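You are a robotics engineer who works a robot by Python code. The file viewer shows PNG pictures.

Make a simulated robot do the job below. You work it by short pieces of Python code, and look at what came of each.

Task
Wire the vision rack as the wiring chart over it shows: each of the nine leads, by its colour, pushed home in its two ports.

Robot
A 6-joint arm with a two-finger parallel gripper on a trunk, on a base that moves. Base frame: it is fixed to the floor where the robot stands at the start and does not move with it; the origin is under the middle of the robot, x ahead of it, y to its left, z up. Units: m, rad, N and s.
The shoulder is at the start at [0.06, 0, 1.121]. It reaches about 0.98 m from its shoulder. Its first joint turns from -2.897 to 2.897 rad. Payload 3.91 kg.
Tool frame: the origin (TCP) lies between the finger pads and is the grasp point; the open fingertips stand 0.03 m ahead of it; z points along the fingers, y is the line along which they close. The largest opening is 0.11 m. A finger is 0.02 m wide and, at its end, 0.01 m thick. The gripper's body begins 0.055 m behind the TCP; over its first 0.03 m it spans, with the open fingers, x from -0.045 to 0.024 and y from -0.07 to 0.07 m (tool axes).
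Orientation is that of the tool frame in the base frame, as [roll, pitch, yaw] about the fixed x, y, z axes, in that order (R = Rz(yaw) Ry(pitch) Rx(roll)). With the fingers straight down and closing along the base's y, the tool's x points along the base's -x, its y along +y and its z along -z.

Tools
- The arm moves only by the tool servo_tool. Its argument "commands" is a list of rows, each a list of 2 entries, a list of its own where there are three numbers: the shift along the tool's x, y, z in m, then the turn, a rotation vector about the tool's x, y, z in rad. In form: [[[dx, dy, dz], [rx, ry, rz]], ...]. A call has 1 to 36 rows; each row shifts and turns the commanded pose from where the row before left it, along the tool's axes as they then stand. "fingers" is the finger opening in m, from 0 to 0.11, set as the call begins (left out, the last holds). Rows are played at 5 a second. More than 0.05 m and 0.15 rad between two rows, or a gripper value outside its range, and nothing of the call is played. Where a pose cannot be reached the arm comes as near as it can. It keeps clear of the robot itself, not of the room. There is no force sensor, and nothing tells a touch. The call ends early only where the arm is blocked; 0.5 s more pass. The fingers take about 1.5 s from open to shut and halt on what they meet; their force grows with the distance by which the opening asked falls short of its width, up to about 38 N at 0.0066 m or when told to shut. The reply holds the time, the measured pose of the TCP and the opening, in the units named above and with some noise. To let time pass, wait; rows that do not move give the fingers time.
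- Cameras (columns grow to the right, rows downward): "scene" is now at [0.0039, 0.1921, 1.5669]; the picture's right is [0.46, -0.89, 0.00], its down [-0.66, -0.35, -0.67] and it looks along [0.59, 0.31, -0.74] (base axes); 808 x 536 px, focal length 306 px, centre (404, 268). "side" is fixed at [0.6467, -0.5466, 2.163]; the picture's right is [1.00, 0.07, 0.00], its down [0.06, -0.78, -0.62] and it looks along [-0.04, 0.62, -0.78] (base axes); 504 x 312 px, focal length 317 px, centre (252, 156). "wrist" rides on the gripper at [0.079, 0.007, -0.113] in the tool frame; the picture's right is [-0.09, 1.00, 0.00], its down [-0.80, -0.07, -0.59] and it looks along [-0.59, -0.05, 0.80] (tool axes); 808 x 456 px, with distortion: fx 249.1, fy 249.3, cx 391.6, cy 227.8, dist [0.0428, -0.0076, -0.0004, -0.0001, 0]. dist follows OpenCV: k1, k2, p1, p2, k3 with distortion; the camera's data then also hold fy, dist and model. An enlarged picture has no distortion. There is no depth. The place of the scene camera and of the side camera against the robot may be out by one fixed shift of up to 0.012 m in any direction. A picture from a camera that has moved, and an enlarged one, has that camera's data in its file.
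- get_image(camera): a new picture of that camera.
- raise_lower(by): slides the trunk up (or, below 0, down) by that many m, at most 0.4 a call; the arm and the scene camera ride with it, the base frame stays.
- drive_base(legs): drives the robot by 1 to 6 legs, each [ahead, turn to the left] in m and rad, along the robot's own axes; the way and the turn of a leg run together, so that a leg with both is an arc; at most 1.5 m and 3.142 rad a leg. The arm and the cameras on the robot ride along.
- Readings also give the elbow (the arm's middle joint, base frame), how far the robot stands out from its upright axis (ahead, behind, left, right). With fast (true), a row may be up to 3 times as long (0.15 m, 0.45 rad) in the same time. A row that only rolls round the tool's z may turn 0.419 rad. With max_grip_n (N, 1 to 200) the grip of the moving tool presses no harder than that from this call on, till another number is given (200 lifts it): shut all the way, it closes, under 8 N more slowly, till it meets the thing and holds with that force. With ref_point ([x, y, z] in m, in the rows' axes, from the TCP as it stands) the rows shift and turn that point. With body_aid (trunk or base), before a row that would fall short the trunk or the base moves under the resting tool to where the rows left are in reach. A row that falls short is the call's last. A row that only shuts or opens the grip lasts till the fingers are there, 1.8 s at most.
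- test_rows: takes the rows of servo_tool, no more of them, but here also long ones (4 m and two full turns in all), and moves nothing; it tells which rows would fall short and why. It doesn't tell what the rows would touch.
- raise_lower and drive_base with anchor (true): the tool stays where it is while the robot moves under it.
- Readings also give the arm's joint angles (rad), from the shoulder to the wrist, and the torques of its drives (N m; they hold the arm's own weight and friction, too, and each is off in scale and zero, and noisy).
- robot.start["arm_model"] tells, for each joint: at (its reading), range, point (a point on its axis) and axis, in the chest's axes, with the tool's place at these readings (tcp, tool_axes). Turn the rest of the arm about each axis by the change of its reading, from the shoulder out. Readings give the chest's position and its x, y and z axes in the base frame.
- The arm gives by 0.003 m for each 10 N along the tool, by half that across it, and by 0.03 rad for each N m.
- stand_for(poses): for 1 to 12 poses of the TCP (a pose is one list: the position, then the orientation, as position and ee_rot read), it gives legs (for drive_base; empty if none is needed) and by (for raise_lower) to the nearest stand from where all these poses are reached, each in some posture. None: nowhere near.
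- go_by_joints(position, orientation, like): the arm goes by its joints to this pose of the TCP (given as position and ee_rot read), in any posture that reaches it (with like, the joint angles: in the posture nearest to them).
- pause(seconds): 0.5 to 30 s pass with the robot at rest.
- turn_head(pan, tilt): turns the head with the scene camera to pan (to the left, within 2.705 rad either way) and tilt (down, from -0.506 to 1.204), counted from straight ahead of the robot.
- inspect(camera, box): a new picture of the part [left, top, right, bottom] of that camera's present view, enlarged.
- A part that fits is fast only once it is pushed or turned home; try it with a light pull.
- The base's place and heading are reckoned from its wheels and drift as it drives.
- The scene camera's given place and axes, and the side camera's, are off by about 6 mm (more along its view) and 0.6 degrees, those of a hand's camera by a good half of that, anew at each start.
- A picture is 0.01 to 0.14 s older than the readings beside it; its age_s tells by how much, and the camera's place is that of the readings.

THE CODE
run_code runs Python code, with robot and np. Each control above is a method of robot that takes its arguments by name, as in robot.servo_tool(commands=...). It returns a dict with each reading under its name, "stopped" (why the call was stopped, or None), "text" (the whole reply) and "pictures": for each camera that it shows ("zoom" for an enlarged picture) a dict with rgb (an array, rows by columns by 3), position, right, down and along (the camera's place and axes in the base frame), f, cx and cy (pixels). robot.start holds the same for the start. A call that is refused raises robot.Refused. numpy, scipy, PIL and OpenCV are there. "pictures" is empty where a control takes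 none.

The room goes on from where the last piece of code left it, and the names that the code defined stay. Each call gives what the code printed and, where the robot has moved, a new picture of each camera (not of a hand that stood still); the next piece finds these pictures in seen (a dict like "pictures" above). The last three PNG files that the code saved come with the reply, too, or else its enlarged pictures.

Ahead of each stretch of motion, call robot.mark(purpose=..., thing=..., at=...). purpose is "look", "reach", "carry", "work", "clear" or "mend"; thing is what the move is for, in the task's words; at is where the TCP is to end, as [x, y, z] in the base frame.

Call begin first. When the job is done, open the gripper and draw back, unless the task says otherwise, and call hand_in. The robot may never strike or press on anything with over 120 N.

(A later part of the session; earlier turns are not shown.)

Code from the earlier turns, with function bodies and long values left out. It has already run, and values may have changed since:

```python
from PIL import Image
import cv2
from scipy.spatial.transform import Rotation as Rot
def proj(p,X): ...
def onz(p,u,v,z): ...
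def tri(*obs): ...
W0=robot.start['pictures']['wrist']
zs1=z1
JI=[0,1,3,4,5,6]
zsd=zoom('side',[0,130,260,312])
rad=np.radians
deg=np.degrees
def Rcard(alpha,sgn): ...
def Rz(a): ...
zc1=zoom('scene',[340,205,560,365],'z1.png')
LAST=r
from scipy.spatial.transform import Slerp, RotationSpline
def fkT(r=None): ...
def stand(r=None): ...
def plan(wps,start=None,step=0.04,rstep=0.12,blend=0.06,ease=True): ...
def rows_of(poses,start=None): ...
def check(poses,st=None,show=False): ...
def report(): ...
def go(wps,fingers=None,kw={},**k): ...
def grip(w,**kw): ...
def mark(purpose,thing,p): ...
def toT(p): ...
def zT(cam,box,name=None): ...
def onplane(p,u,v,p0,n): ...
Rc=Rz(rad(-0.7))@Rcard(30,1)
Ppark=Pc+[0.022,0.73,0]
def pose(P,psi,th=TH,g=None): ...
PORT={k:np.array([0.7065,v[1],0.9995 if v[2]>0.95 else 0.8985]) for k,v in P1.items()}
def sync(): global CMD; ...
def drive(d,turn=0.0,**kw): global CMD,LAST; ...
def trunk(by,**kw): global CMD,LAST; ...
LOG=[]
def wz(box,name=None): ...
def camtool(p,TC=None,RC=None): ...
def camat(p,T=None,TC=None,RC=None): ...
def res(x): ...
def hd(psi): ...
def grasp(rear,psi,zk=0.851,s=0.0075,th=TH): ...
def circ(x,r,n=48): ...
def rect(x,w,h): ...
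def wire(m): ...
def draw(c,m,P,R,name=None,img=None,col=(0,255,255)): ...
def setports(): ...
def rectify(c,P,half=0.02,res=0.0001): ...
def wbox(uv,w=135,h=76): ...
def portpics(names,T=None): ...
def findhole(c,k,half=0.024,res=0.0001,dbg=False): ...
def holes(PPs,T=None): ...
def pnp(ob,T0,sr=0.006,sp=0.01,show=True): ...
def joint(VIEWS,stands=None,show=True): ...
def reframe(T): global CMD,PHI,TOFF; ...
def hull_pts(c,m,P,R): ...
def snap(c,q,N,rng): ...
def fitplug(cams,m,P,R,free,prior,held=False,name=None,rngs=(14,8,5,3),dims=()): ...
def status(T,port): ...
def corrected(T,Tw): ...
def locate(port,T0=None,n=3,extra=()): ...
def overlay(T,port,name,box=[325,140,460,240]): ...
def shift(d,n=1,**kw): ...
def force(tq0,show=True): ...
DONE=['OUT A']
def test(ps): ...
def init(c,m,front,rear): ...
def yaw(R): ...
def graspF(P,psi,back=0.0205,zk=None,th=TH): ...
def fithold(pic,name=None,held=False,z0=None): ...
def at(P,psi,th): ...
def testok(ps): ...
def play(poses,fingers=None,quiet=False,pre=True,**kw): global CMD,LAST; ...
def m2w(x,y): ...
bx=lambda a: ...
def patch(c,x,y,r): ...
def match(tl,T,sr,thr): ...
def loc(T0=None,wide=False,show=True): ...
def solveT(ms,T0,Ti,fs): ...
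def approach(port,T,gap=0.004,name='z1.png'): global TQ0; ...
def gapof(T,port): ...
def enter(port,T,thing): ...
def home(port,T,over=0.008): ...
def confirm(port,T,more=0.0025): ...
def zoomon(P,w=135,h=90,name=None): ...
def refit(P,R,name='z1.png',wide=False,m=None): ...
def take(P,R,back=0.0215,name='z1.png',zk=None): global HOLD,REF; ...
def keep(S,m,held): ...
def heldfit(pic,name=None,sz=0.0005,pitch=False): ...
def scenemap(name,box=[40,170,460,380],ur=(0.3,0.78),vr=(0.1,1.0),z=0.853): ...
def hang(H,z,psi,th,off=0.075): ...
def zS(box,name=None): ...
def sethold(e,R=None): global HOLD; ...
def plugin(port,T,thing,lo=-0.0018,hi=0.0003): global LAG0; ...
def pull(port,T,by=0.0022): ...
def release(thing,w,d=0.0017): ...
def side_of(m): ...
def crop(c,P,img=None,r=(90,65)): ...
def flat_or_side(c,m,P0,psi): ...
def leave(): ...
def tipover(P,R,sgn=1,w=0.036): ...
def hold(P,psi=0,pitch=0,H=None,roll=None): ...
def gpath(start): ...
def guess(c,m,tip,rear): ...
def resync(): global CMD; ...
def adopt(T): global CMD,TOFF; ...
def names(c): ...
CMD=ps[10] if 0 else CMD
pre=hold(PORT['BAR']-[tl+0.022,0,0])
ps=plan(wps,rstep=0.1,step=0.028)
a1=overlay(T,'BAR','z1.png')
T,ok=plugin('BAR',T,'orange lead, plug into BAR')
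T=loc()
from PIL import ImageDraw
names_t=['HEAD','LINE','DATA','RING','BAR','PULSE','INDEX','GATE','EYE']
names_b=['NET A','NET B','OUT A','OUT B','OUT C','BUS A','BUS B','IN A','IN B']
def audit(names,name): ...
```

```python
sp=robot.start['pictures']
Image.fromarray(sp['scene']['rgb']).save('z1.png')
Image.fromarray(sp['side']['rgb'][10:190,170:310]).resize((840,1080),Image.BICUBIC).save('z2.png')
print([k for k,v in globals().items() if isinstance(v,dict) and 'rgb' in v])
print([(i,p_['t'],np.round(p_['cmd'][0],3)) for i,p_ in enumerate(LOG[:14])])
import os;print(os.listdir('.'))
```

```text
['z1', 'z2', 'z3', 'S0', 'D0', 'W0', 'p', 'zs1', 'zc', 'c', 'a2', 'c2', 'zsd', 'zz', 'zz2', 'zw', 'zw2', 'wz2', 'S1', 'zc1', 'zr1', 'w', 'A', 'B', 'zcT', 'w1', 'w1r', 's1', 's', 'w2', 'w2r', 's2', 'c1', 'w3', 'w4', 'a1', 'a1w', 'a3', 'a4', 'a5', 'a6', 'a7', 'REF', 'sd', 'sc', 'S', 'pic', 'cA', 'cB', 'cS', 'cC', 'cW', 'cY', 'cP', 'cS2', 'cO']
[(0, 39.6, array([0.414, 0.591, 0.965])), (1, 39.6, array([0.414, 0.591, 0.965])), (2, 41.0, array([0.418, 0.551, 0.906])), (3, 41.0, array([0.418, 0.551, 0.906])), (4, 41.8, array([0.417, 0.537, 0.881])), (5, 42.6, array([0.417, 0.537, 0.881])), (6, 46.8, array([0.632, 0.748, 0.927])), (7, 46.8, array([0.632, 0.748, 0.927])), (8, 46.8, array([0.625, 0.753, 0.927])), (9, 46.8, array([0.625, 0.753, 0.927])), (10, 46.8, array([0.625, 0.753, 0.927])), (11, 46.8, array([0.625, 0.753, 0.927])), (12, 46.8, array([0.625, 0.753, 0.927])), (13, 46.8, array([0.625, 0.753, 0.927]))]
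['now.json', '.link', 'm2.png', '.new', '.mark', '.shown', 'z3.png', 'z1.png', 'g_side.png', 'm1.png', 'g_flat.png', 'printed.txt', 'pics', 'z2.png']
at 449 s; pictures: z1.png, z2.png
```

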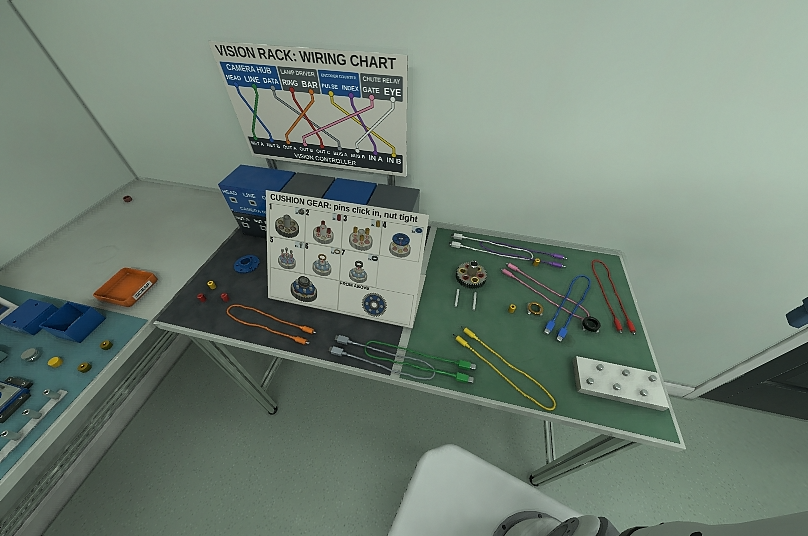

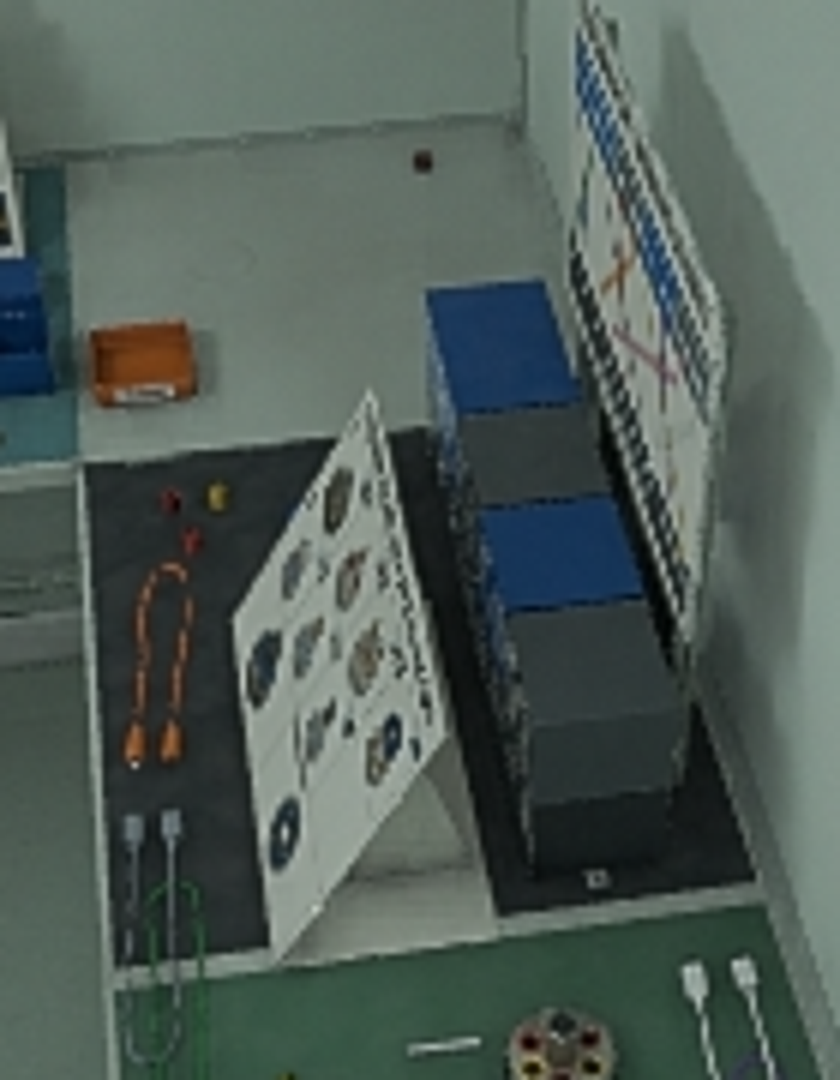

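```python
cM=zS([100,105,200,200],'z1.png')
cN=zT('scene',[380,300,700,536],'z2.png')
print(LAST['text'])
for k in ('zs1','zsd','zc','zcT','zc1','zz','zz2','zw','zw2','wz2','sd','S1','D0'):
    v=globals()[k];print(k,v['rgb'].shape,np.round(v['position'],3),round(v['f'],1))
```

```text
time_s: 448.5
position: [0.5204, 0.7591, 1.0268]
ee_rot: [3.136, 0.52, -2.904]
width: 0.0238
joint angles: [1.314, 0.122, 0.0, 1.876, -0.195, 0.644, 0.374]
joint torques: [-0.21, -13.68, -1.21, -9.92, -0.32, -0.72, 0.19]
elbow: [0.1096, 0.5688, 1.323]
joints allow a turn about the tool's z of: [2.618, -3.316]
trunk travel left (down, up): [-0.355, 0.255]
robot x, y, heading: [0.0482, 0.4682, 1.801]
stands out: [0.26, 0.26, 0.263, 0.55]
chest position: [0.0488, 0.4695, 0.9292]
chest axes: [[-0.2267, 0.974, 0.0], [-0.974, -0.2267, 0.0], [0.0, 0.0, 1.0]]
head pan, tilt: [-1.45, 0.84]
zs1 (312, 504, 3) [ 0.647 -0.547  2.163] 898.4
zsd (312, 504, 3) [ 0.647 -0.547  2.163] 543.0
zc (536, 808, 3) [0.004 0.192 1.567] 864.6
zcT (536, 808, 3) [0.05  0.186 1.567] 864.6
zc1 (536, 808, 3) [-0.028  0.525  1.567] 1026.7
zz (536, 808, 3) [0.004 0.192 1.567] 399.4
zz2 (312, 504, 3) [ 0.647 -0.547  2.163] 494.1
zw (455, 808, 3) [ 0.361 -0.214  1.361] 761.2
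zw2 (455, 808, 3) [ 0.361 -0.214  1.361] 762.0
wz2 (455, 808, 3) [ 0.361 -0.214  1.361] 453.3
sd (312, 504, 3) [ 0.498 -0.7    2.163] 1900.5
S1 (536, 808, 3) [-0.028  0.525  1.567] 306.5
D0 (312, 504, 3) [ 0.647 -0.547  2.163] 316.8
at 449 s; pictures: z1.png, z2.png
```

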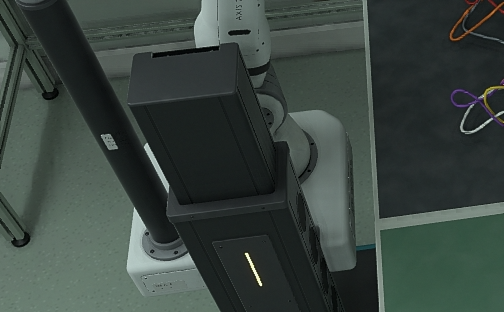

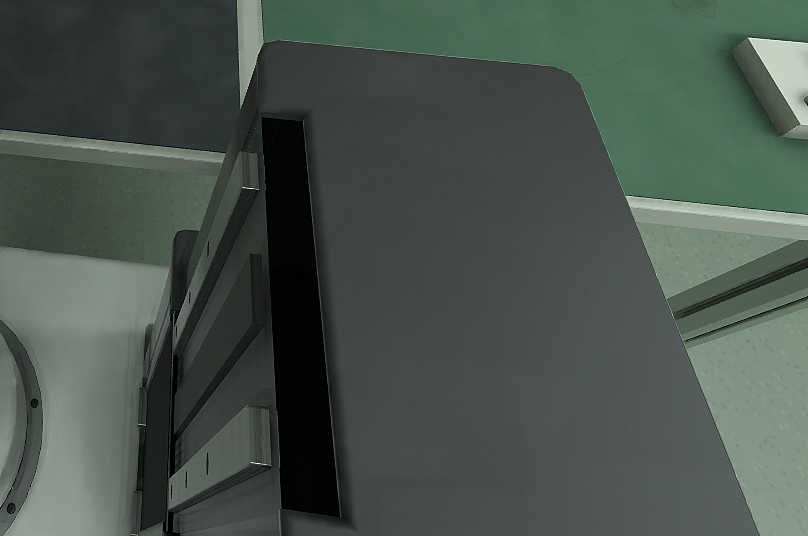

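```python
print('top front right',tri((cM,241,42),(cN,265,43)))
print('top rear right',tri((cM,238,93),(cN,575,72)))
print('collar front right',tri((cM,288,143),(cN,176,233)))
print('chest plate edge');
for z_ in (0.70,0.74,0.78): print(z_,onz(cM,345,125,z_),onz(cN,60,252,z_))
print(stand())
Image.fromarray(zs1['rgb']).resize((1008,624),Image.BICUBIC).save('z1.png')
Image.fromarray(zc1['rgb']).save('z2.png')
Image.fromarray(zsd['rgb']).resize((1008,624),Image.BICUBIC).save('z3.png')
```

```text
top front right (array([0.2148, 0.3411, 1.1961]), [0.0004, 0.0004])
top rear right (array([0.2151, 0.2506, 1.1953]), [0.0016, 0.0016])
collar front right (array([0.2286, 0.349 , 0.9784]), [0.0021, 0.0021])
chest plate edge
0.7 [0.2674 0.6201 0.7   ] [0.2955 0.4353 0.7   ]
0.74 [0.2737 0.584  0.74  ] [0.2837 0.432  0.74  ]
0.78 [0.2799 0.5479 0.78  ] [0.2718 0.4286 0.78  ]
(np.float64(0.15616339293972234), np.float64(0.4439966716102018), np.float64(90.02516837680965), np.float64(0.9285))
at 449 s; pictures: z1.png, z2.png, z3.png
```

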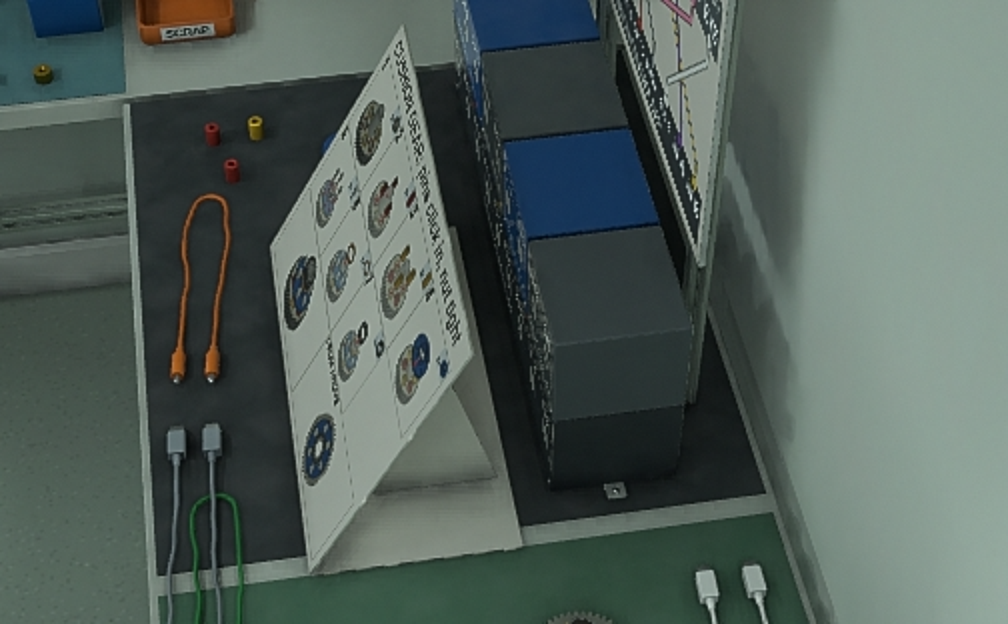

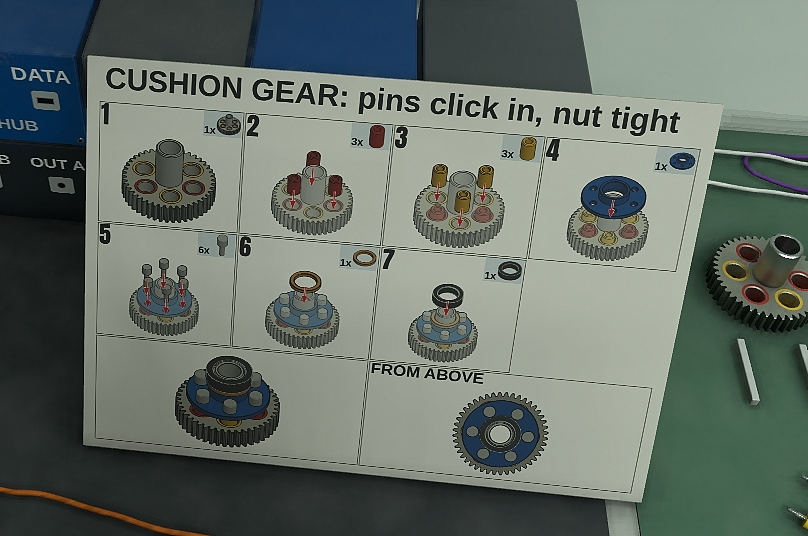

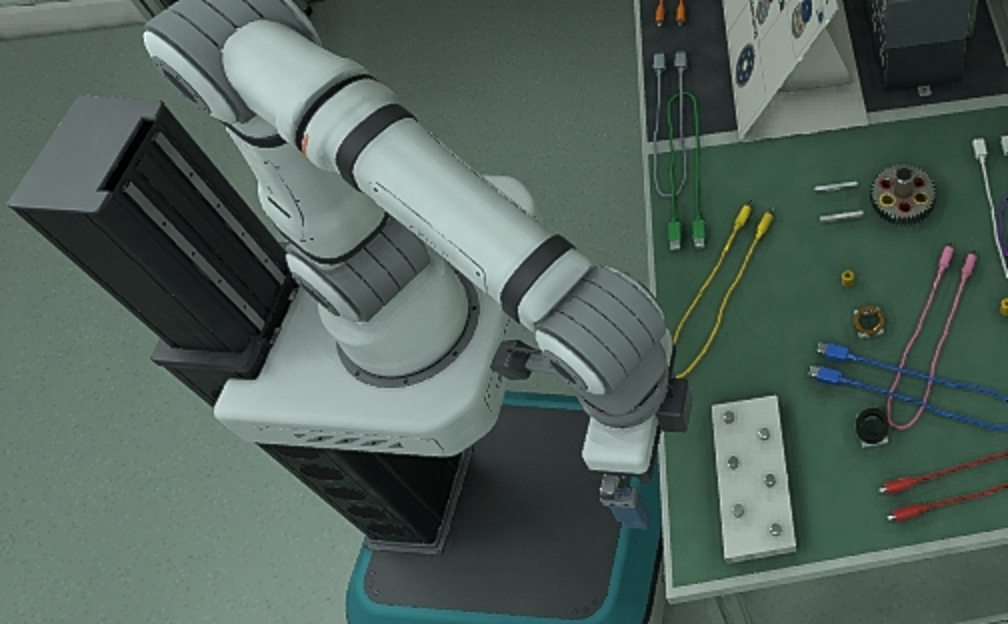

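```python
def sT(p):
    p=dict(p);Rm=Rz(rad(13.8)).T
    p['position']=Rm@p['position']+[0.0,-0.015,0]
    for k in('right','down','along'): p[k]=Rm@np.array(p[k])
    return p
c0=sT(zs1)
ORIG={k:onz(c0,x/2-0.25,y/2-0.25,z) for k,(x,y,z) in dict(fr=(308,573,0.851),br=(522,545,0.853),bl=(455,228,0.853),fl=(271,247,0.853),tl=(402,27,1.118),tr=(473,353,1.118),rack=(551,490,0.851),red=(232,178,0.851),yel=(255,136,0.851),red2=(212,142,0.851)).items()}
for k,v in ORIG.items(): print(k,v)
cL=zS([183,80,283,175])
im=cv2.resize(cL['rgb'],None,fx=2.5,fy=2.5,interpolation=cv2.INTER_CUBIC)
for du,col in ((0,(255,255,0)),(-0.035,(0,255,255)),(-0.18,(255,0,255))):
    q_=proj(cL,np.array([ORIG[k]+[du,0,0] for k in('fr','br','bl','fl')]))*2.5
    cv2.polylines(im,[q_.astype(np.int32)],True,col,1)
q_=proj(cL,np.array([ORIG[k] for k in('red','yel','red2','rack')]))*2.5
for e in q_: cv2.drawMarker(im,(int(e[0]),int(e[1])),(255,255,255),cv2.MARKER_CROSS,9,1)
Image.fromarray(im).save('z1.png')
```

```text
fr [0.4724 0.2626 0.851 ]
br [0.6671 0.2597 0.853 ]
bl [0.6684 0.6809 0.853 ]
fl [0.4752 0.6849 0.853 ]
tl [0.625  0.6776 1.118 ]
tr [0.6269 0.2582 1.118 ]
rack [0.7049 0.3195 0.851 ]
red [0.4426 0.8007 0.851 ]
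yel [0.4726 0.8653 0.851 ]
red2 [0.4251 0.8632 0.851 ]
at 449 s; pictures: z1.png
```

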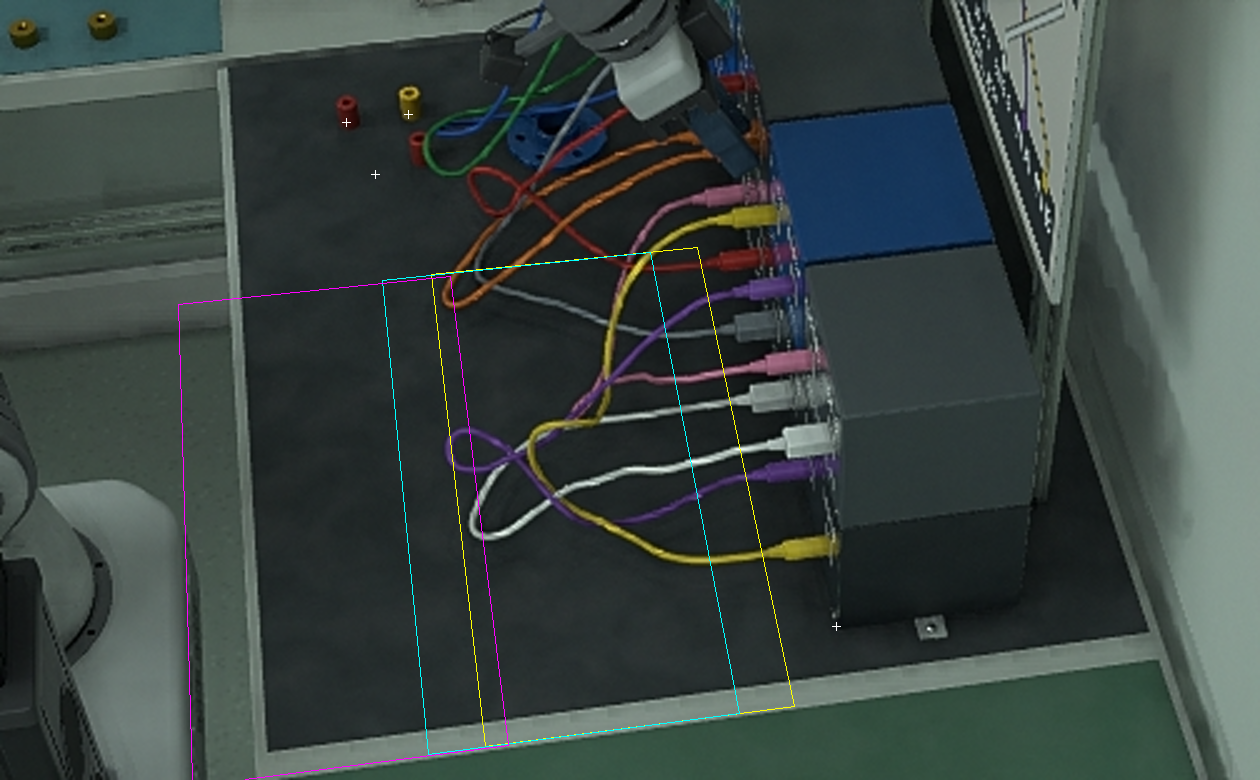

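```python
st1=(0.156,0.583,90,1.12);st2=(0.156,0.065,90,1.12)
Pk=Ppark+[-0.004,0.0,0];hovC=(Pk-0.065*Rc[:,2],Rc)
L1_=leave();S_=(L1_[0]+[0,0.139,0.19],L1_[1])
pa=plan([(np.array([0.69,1.02,1.26]),Slerp([0,1],Rot.from_matrix([L1_[1],Rc]))(0.8).as_matrix()),(hovC[0]-0.035*Rc[:,2],Rc),hovC,(Pk,Rc)],start=S_,rstep=0.11,step=0.035);Q=check(pa,st1);print(np.round(Q[::2][:,JI],2))
for p_,R_ in pa[::2]: print(p_,p_-0.205*R_[:,2])
pb=plan([(Pk+[-0.005,-0.01,0.06],Rc),(np.array([0.58,1.11,1.25]),Rc),(np.array([0.52,0.985,1.275]),Rc)],start=(Pk,Rc));Q=check(pb,st1);print(np.round(Q[::2][:,JI],2))
pc=plan([(np.array([0.41,0.467,1.22]),Rc),(np.array([0.41,0.467,1.108]),Rc),(np.array([0.59,0.467,1.108]),Rc)],start=(np.array([0.52,0.467,1.275]),Rc));Q=check(pc,st2);print(np.round(Q[::2][:,JI],2))
```

```text
n 21 dmax 0.767 qmin [ 0.91  0.01  0.46 -0.15  0.75 -0.86] qmax [1.29 1.06 1.88 0.73 1.69 0.33] dq [0.03 0.14 0.22 0.1  0.09 0.14] 
[[ 1.29  0.01  1.88 -0.15  0.75  0.33]
 [ 1.27  0.07  1.81  0.04  0.79  0.07]
 [ 1.25  0.14  1.71  0.22  0.87 -0.18]
 [ 1.22  0.24  1.59  0.37  0.98 -0.39]
 [ 1.2   0.35  1.44  0.47  1.12 -0.55]
 [ 1.17  0.48  1.26  0.56  1.29 -0.68]
 [ 1.12  0.63  1.05  0.62  1.44 -0.76]
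 [ 1.06  0.81  0.83  0.67  1.54 -0.8 ]
 [ 1.    1.06  0.46  0.72  1.69 -0.77]
 [ 0.94  1.04  0.64  0.72  1.53 -0.84]
 [ 0.91  1.04  0.71  0.73  1.46 -0.86]]
[0.6461 0.7646 1.2586] [0.5456 0.7572 1.437 ]
[0.653  0.8044 1.2588] [0.565  0.7709 1.4409]
[0.6606 0.8487 1.259 ] [0.5921 0.7892 1.4429]
[0.6682 0.8929 1.2593] [0.624  0.812  1.4424]
[0.6758 0.9372 1.2595] [0.6597 0.8402 1.4394]
[0.6834 0.9815 1.2598] [0.6977 0.8745 1.4341]
[0.6887 1.0301 1.2499] [0.7316 0.9199 1.4174]
[0.6895 1.0871 1.2203] [0.7553 0.9785 1.3812]
[0.6881 1.1456 1.1845] [0.7739 1.0415 1.3388]
[0.6611 1.1826 1.1341] [0.7486 1.079  1.2879]
[0.6464 1.2    1.1082] [0.7339 1.0964 1.262 ]
n 11 dmax 0.750 qmin [ 0.91  0.27  0.7   0.7   1.48 -1.06] qmax [ 1.08  1.02  1.58  0.73  1.52 -0.82] dq [0.04 0.11 0.15 0.01 0.04 0.04] 
[[ 0.91  1.02  0.71  0.73  1.48 -0.85]
 [ 0.92  0.91  0.78  0.72  1.52 -0.82]
 [ 0.94  0.7   1.04  0.72  1.49 -0.88]
 [ 0.98  0.51  1.27  0.72  1.48 -0.94]
 [ 1.05  0.35  1.49  0.71  1.49 -1.02]
 [ 1.08  0.27  1.58  0.7   1.5  -1.06]]
n 13 dmax 0.591 qmin [ 0.96  0.12  1.6   0.71  1.09 -1.35] qmax [ 1.14  0.56  2.09  0.83  1.47 -1.07] dq [0.04 0.07 0.12 0.03 0.07 0.08] 
[[ 1.07  0.25  1.63  0.71  1.47 -1.07]
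 [ 1.01  0.14  1.85  0.74  1.34 -1.1 ]
 [ 0.96  0.13  2.03  0.78  1.2  -1.18]
 [ 0.97  0.23  2.09  0.83  1.09 -1.32]
 [ 1.04  0.36  1.95  0.8   1.14 -1.35]
 [ 1.11  0.49  1.73  0.75  1.24 -1.33]
 [ 1.14  0.56  1.6   0.72  1.29 -1.31]]
at 449 s; pictures: none, as the robot has not moved
```

```python
mark('reach','cushion gear card, to put it back',Pk)
go([leave()],step=0.03,kw=dict(quiet=True))
trunk(0.19)
drive(0.583-stand()[1]-0.002)
```

```text
t 452.5 cmd [0.6446 0.6167 1.2604] meas-cmd mm [ 0.5  1.6 -2.6] fk-cmd [ 0.2  0.3 -1. ] rot mrad [ 1.7 -1.3  2.9] w 0.0238 
  q [1.292, 0.007, 0.0, 1.892, -0.19, 0.74, 0.377] tq [-0.03, -11.49, -1.15, -9.82, -0.19, -0.64, 0.21] stand [ 0.1544  0.4437 90.0252  1.1204] stopped None
t 454.0 cmd [0.6444 0.7545 1.259 ] meas-cmd mm [0.3 0.8 0.4] fk-cmd [ 0.5  0.  -0.2] rot mrad [ 0.7 -1.3  1.9] w 0.0238 
  q [1.292, 0.007, 0.0, 1.89, -0.192, 0.742, 0.379] tq [-0.06, -11.36, -1.22, -9.31, -0.21, -0.85, 0.12] stand [ 0.154   0.5821 89.9668  1.1188] stopped None
at 454 s; pictures: scene, wrist, side
```

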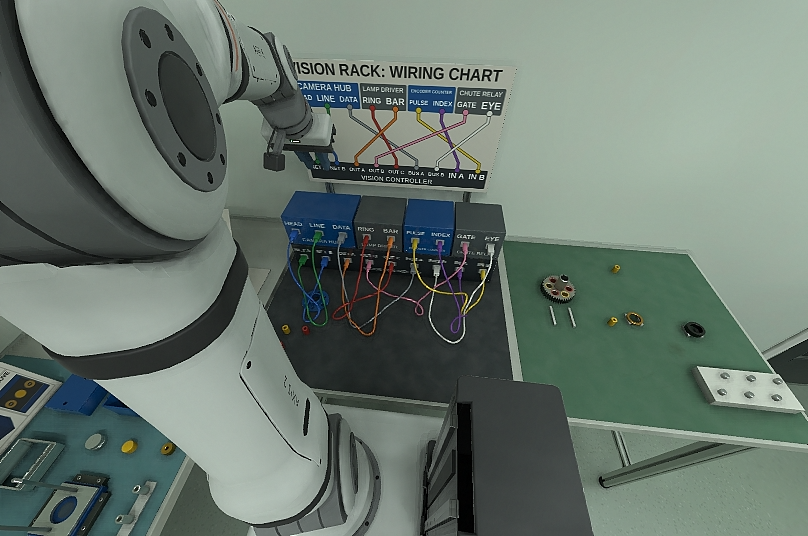

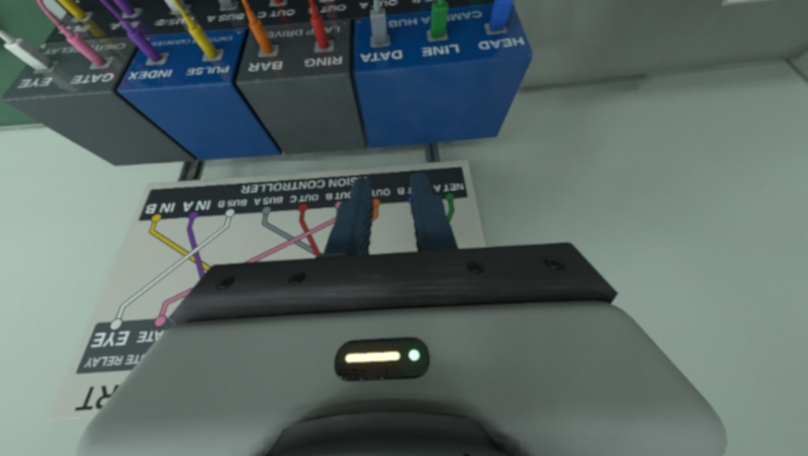

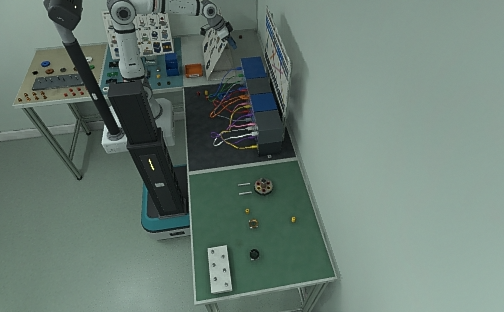

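```python
a_=zT('scene',[285,55,520,200]);b_=zT('scene',[270,195,520,355])
Image.fromarray(np.vstack([a_['rgb'],b_['rgb']])).save('z1.png')
cK=zS([190,8,250,88]);Image.fromarray(cK['rgb']).resize((1260,780),Image.BICUBIC).save('z2.png')
ims=[]
for n_ in ('HEAD','EYE'):
    uv=proj(camat(W0,CMD),PORT[n_]-[0.008,0,0]);ims.append(wz(wbox(uv,96,54))['rgb'])
Image.fromarray(np.hstack(ims)).save('z3.png')
```

```text
at 454 s; pictures: z1.png, z2.png, z3.png
```

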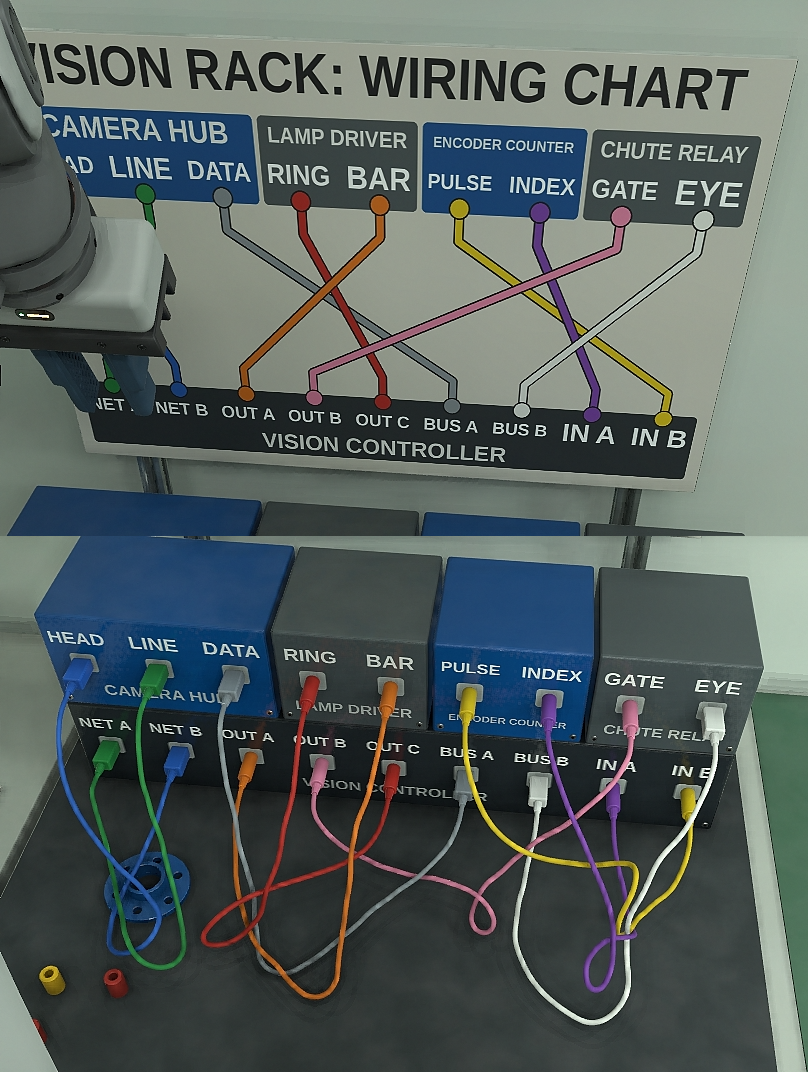

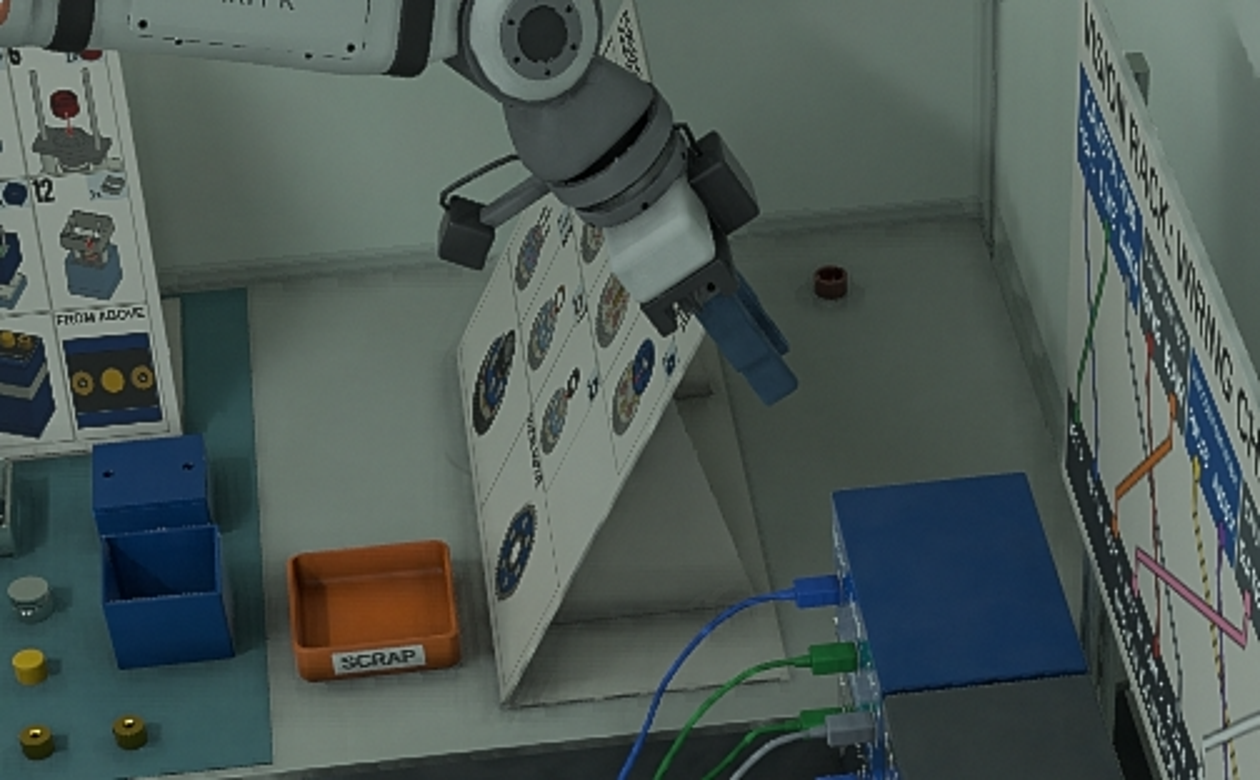

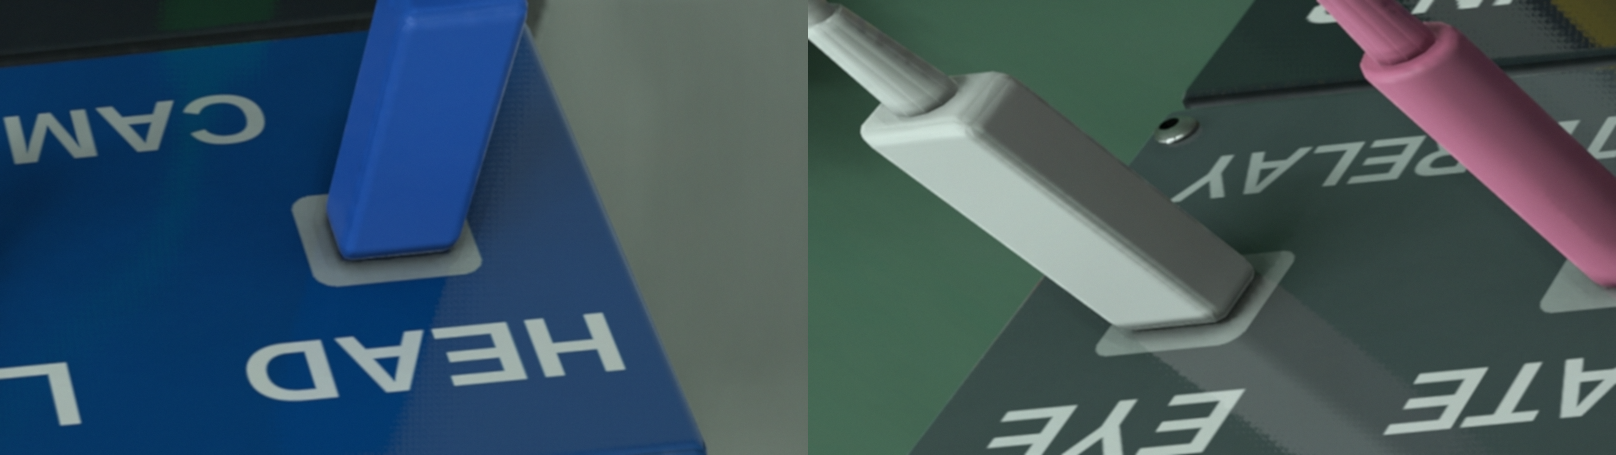

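```python
NOW={k:onz(cK,x/2.5-0.3,y/2.5-0.3,z) for k,(x,y,z) in dict(fr=(503,706,0.851),br=(788,680,0.853),fl=(459,347,0.853)).items()}
for k in NOW: print(k,NOW[k],NOW[k]-ORIG[k])
resync()
Pk=Ppark+[-0.004,0.0,0];hovC=(Pk-0.065*Rc[:,2],Rc)
pa=plan([(np.array([0.685,1.04,1.24]),Slerp([0,1],Rot.from_matrix([CMD[1],Rc]))(0.85).as_matrix()),hovC],rstep=0.11,step=0.035);Q=check(pa);print(testok(pa))
```

```text
fr [0.4889 0.9982 0.851 ] [0.0165 0.7356 0.    ]
br [0.6805 0.991  0.853 ] [0.0134 0.7313 0.    ]
fl [0.4908 1.4283 0.853 ] [0.0156 0.7434 0.    ]
n 19 dmax 0.764 qmin [ 0.96  0.02  0.52 -0.15  0.75 -0.83] qmax [1.29 1.07 1.88 0.72 1.62 0.32] dq [0.03 0.09 0.12 0.1  0.09 0.14] 
True
at 454 s; pictures: scene, wrist, side
```

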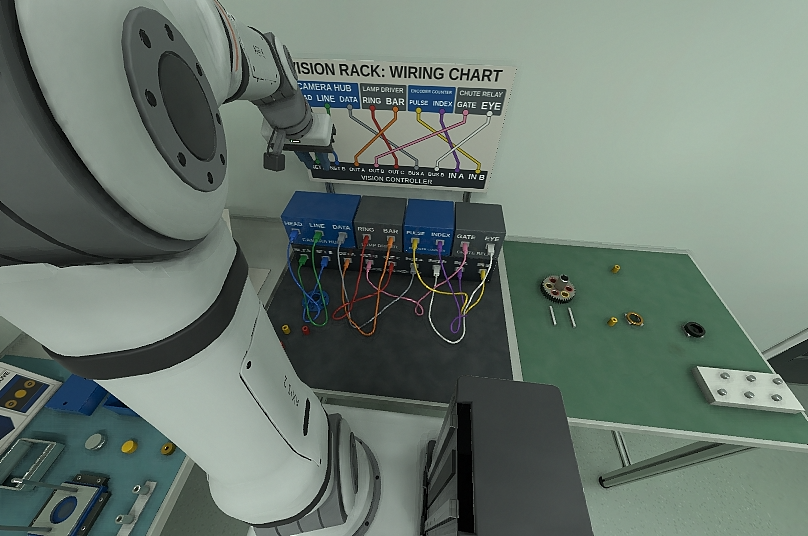

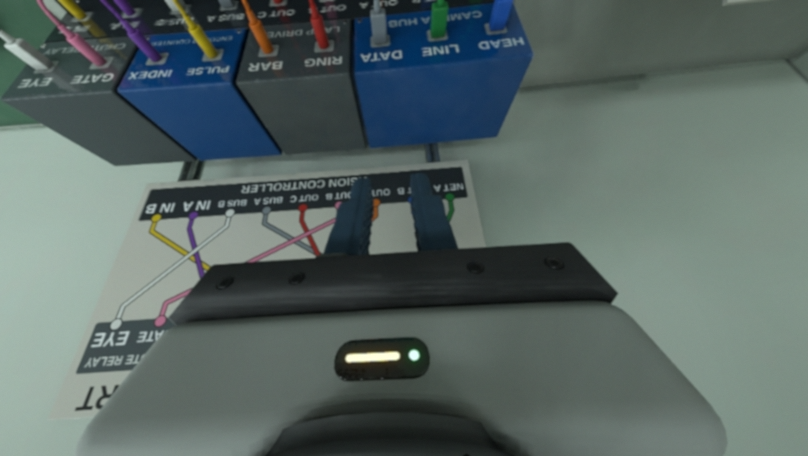

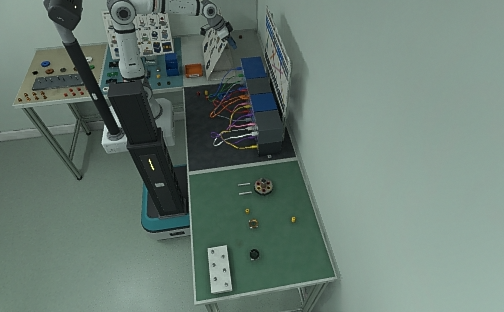

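```python
mark('reach','cushion gear card, to put it back',Pk)
play(pa,0.05);resync()
w5=wz([290,0,500,240],'z1.png')
zS([190,0,250,88],'z2.png');
```

```text
t 458.3 cmd [0.6741 1.1672 1.157 ] meas-cmd mm [ 0.5  1.7 -0.2] fk-cmd [0.2 1.8 0.3] rot mrad [-3.6 -2.1  1.3] w 0.0496 
  q [0.962, 1.066, 0.0, 0.522, 0.716, 1.62, -0.796] tq [0.75, -28.12, -1.29, -8.86, 0.77, -0.23, 0.19] stand [ 0.155   0.5837 89.9668  1.1198] stopped None
at 458 s; pictures: scene, wrist, side, z1.png, z2.png
```

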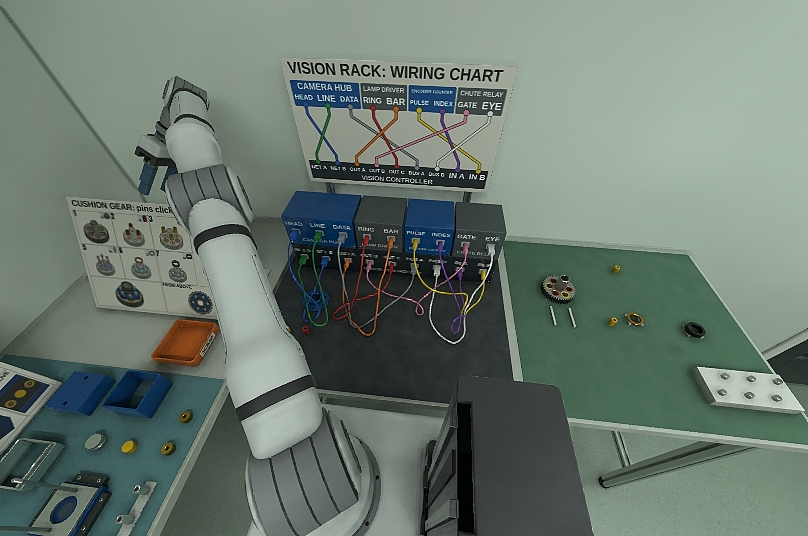

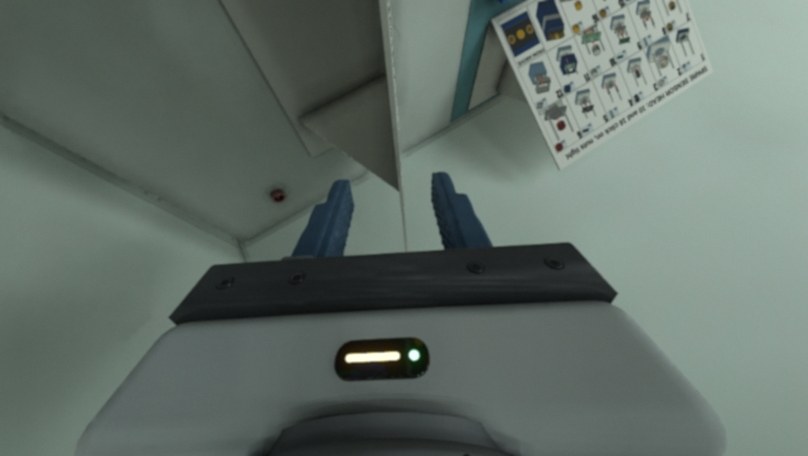

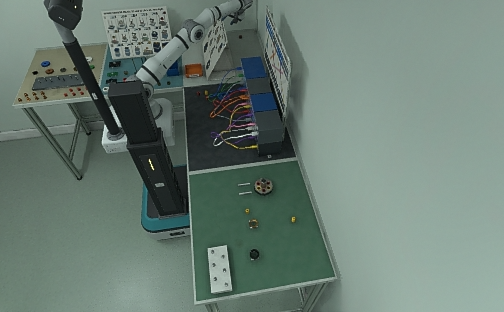

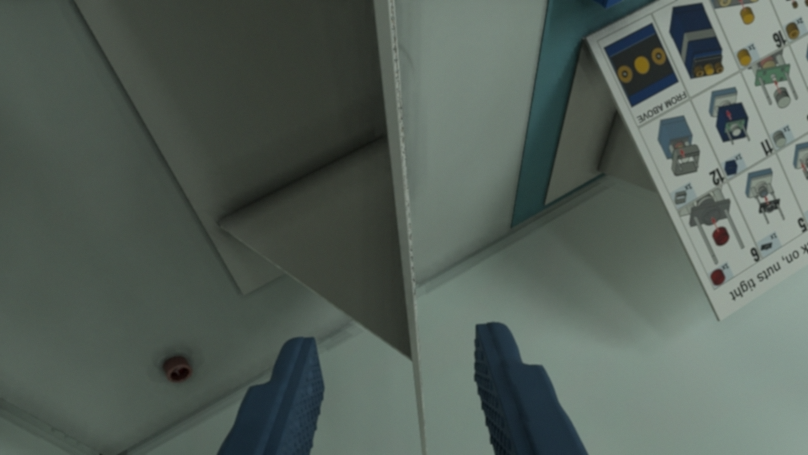

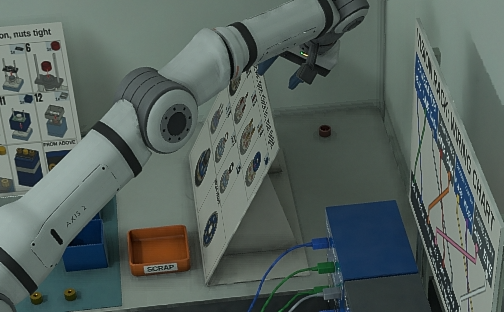

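```python
c5=camat(w5)
g_=w5['rgb'].astype(float).mean(2)
for y_ in (5,100,200,280,440):
    x0=int(365+y_*0.09);print(y_,x0,np.round(g_[y_-2:y_+3,x0:x0+40].mean(0)).astype(int).tolist())
w6=wz([365,10,425,70]);w7=wz([375,195,435,255])
Image.fromarray(np.hstack([w6['rgb'],w7['rgb']])).save('z1.png')
```

```text
5 365 [45, 44, 44, 43, 43, 44, 45, 48, 59, 76, 88, 93, 93, 93, 93, 92, 93, 93, 93, 93, 92, 93, 98, 114, 130, 133, 118, 113, 125, 123, 109, 100, 101, 102, 103, 104, 105, 108, 110, 110]
100 374 [39, 39, 39, 39, 39, 39, 39, 39, 40, 51, 71, 85, 91, 91, 91, 92, 92, 92, 92, 92, 92, 97, 110, 121, 122, 116, 115, 113, 107, 107, 108, 108, 108, 109, 110, 112, 114, 115, 114, 113]
200 383 [52, 51, 51, 51, 50, 49, 49, 48, 48, 46, 48, 59, 77, 88, 90, 90, 90, 91, 91, 90, 91, 101, 116, 128, 134, 132, 121, 109, 106, 107, 107, 108, 109, 112, 112, 113, 113, 114, 114, 114]
280 390 [49, 48, 46, 47, 48, 48, 47, 47, 46, 46, 46, 46, 50, 62, 76, 82, 84, 86, 87, 86, 89, 101, 110, 104, 101, 99, 94, 93, 93, 93, 92, 90, 88, 88, 88, 89, 90, 91, 92, 92]
440 404 [116, 115, 116, 116, 116, 115, 116, 116, 116, 116, 116, 117, 118, 117, 117, 115, 106, 95, 92, 94, 98, 107, 115, 118, 118, 118, 118, 119, 119, 119, 119, 119, 119, 119, 119, 120, 120, 120, 120, 120]
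at 458 s; pictures: z1.png
```

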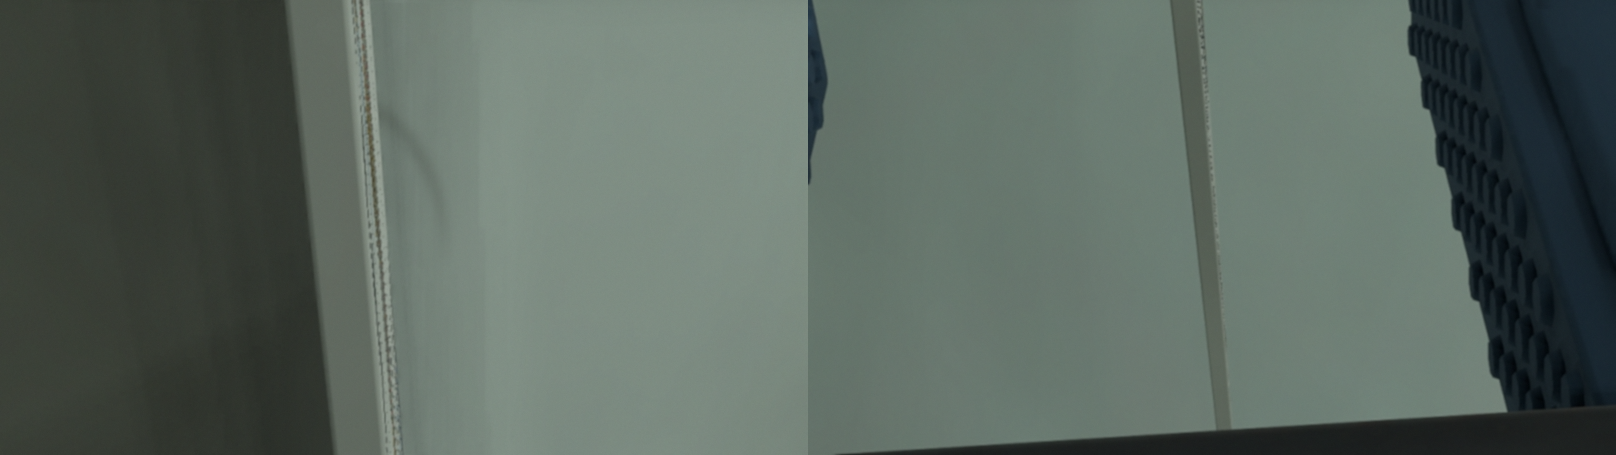

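```python
E=np.array([onz(c5,x,y,1.118) for x,y in [(380.3,5),(389.3,100),(399,200),(406.8,280),(422.6,440)]]);print(E)
k_=np.polyfit(E[:,1],E[:,0],1);print('yaw deg',-deg(np.arctan(k_[0])),'u at v=1.2',np.polyval(k_,1.2))
yw=-np.arctan(k_[0]);Rc2=Rz(yw)@Rcard(30,1)
print('front bottom edge',[onz(c5,x,y,0.853) for x,y in [(395,5),(402.5,100),(410,200)]])
print('back edge',onz(c5,73,0,0.853),onz(c5,243,293,0.853))
e0=np.array([np.polyval(k_,1.207),1.207,1.118]);Pk2=e0+np.array([-0.5,0,-0.866])*(1.118-1.1082)/0.866;print(Pk2,Pk,deg(Rot.from_matrix(Rc2@Rc.T).as_rotvec()))
```

```text
[[0.6465 1.0981 1.118 ]
 [0.6465 1.1152 1.118 ]
 [0.6464 1.1413 1.118 ]
 [0.6463 1.1726 1.118 ]
 [0.6456 1.3113 1.118 ]]
yaw deg 0.2562521020442831 u at v=1.2 0.646146666213957
front bottom edge [array([0.4908, 1.2447, 0.853 ]), array([0.4901, 1.3113, 0.853 ]), array([0.4895, 1.4125, 0.853 ])]
back edge [0.6856 1.1792 0.853 ] [0.684  1.4167 0.853 ]
[0.6405 1.207  1.1082] [0.6464 1.2    1.1082] [0.     0.     0.9563]
at 458 s; pictures: none, as the robot has not moved
```

```python
Pk2[1]=1.205
go([(Pk2,Rc2)],step=0.02)
w5=wz([290,0,500,240]);grip(0.0);w6=wz([290,0,500,240])
TQa=LAST['joint torques']
Image.fromarray(np.hstack([w5['rgb'],w6['rgb']])).save('z1.png')
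```

```text
t 460.2 cmd [0.6405 1.205  1.1082] meas-cmd mm [-1.3  0.  -0.6] fk-cmd [-1.1  0.9  1.3] rot mrad [ 5.4 -0.   1.8] w 0.0496 
  q [0.895, 1.038, 0.0, 0.709, 0.731, 1.464, -0.867] tq [0.16, -28.37, -1.46, -9.45, 0.63, -0.04, 0.2] stand [ 0.1548  0.5837 89.9668  1.1198] stopped None
t 461.4 cmd [0.6405 1.205  1.1082] meas-cmd mm [-1.   0.5 -0.4] fk-cmd [-0.8  1.   0.5] rot mrad [3.4 0.5 0.8] w 0.0031 
  q [0.895, 1.042, 0.0, 0.703, 0.73, 1.468, -0.864] tq [-0.53, -28.92, -1.16, -9.24, 0.74, -0.09, 0.19] stand [ 0.155   0.5838 89.9668  1.1198] stopped None
at 461 s; pictures: scene, wrist, side, z1.png
```

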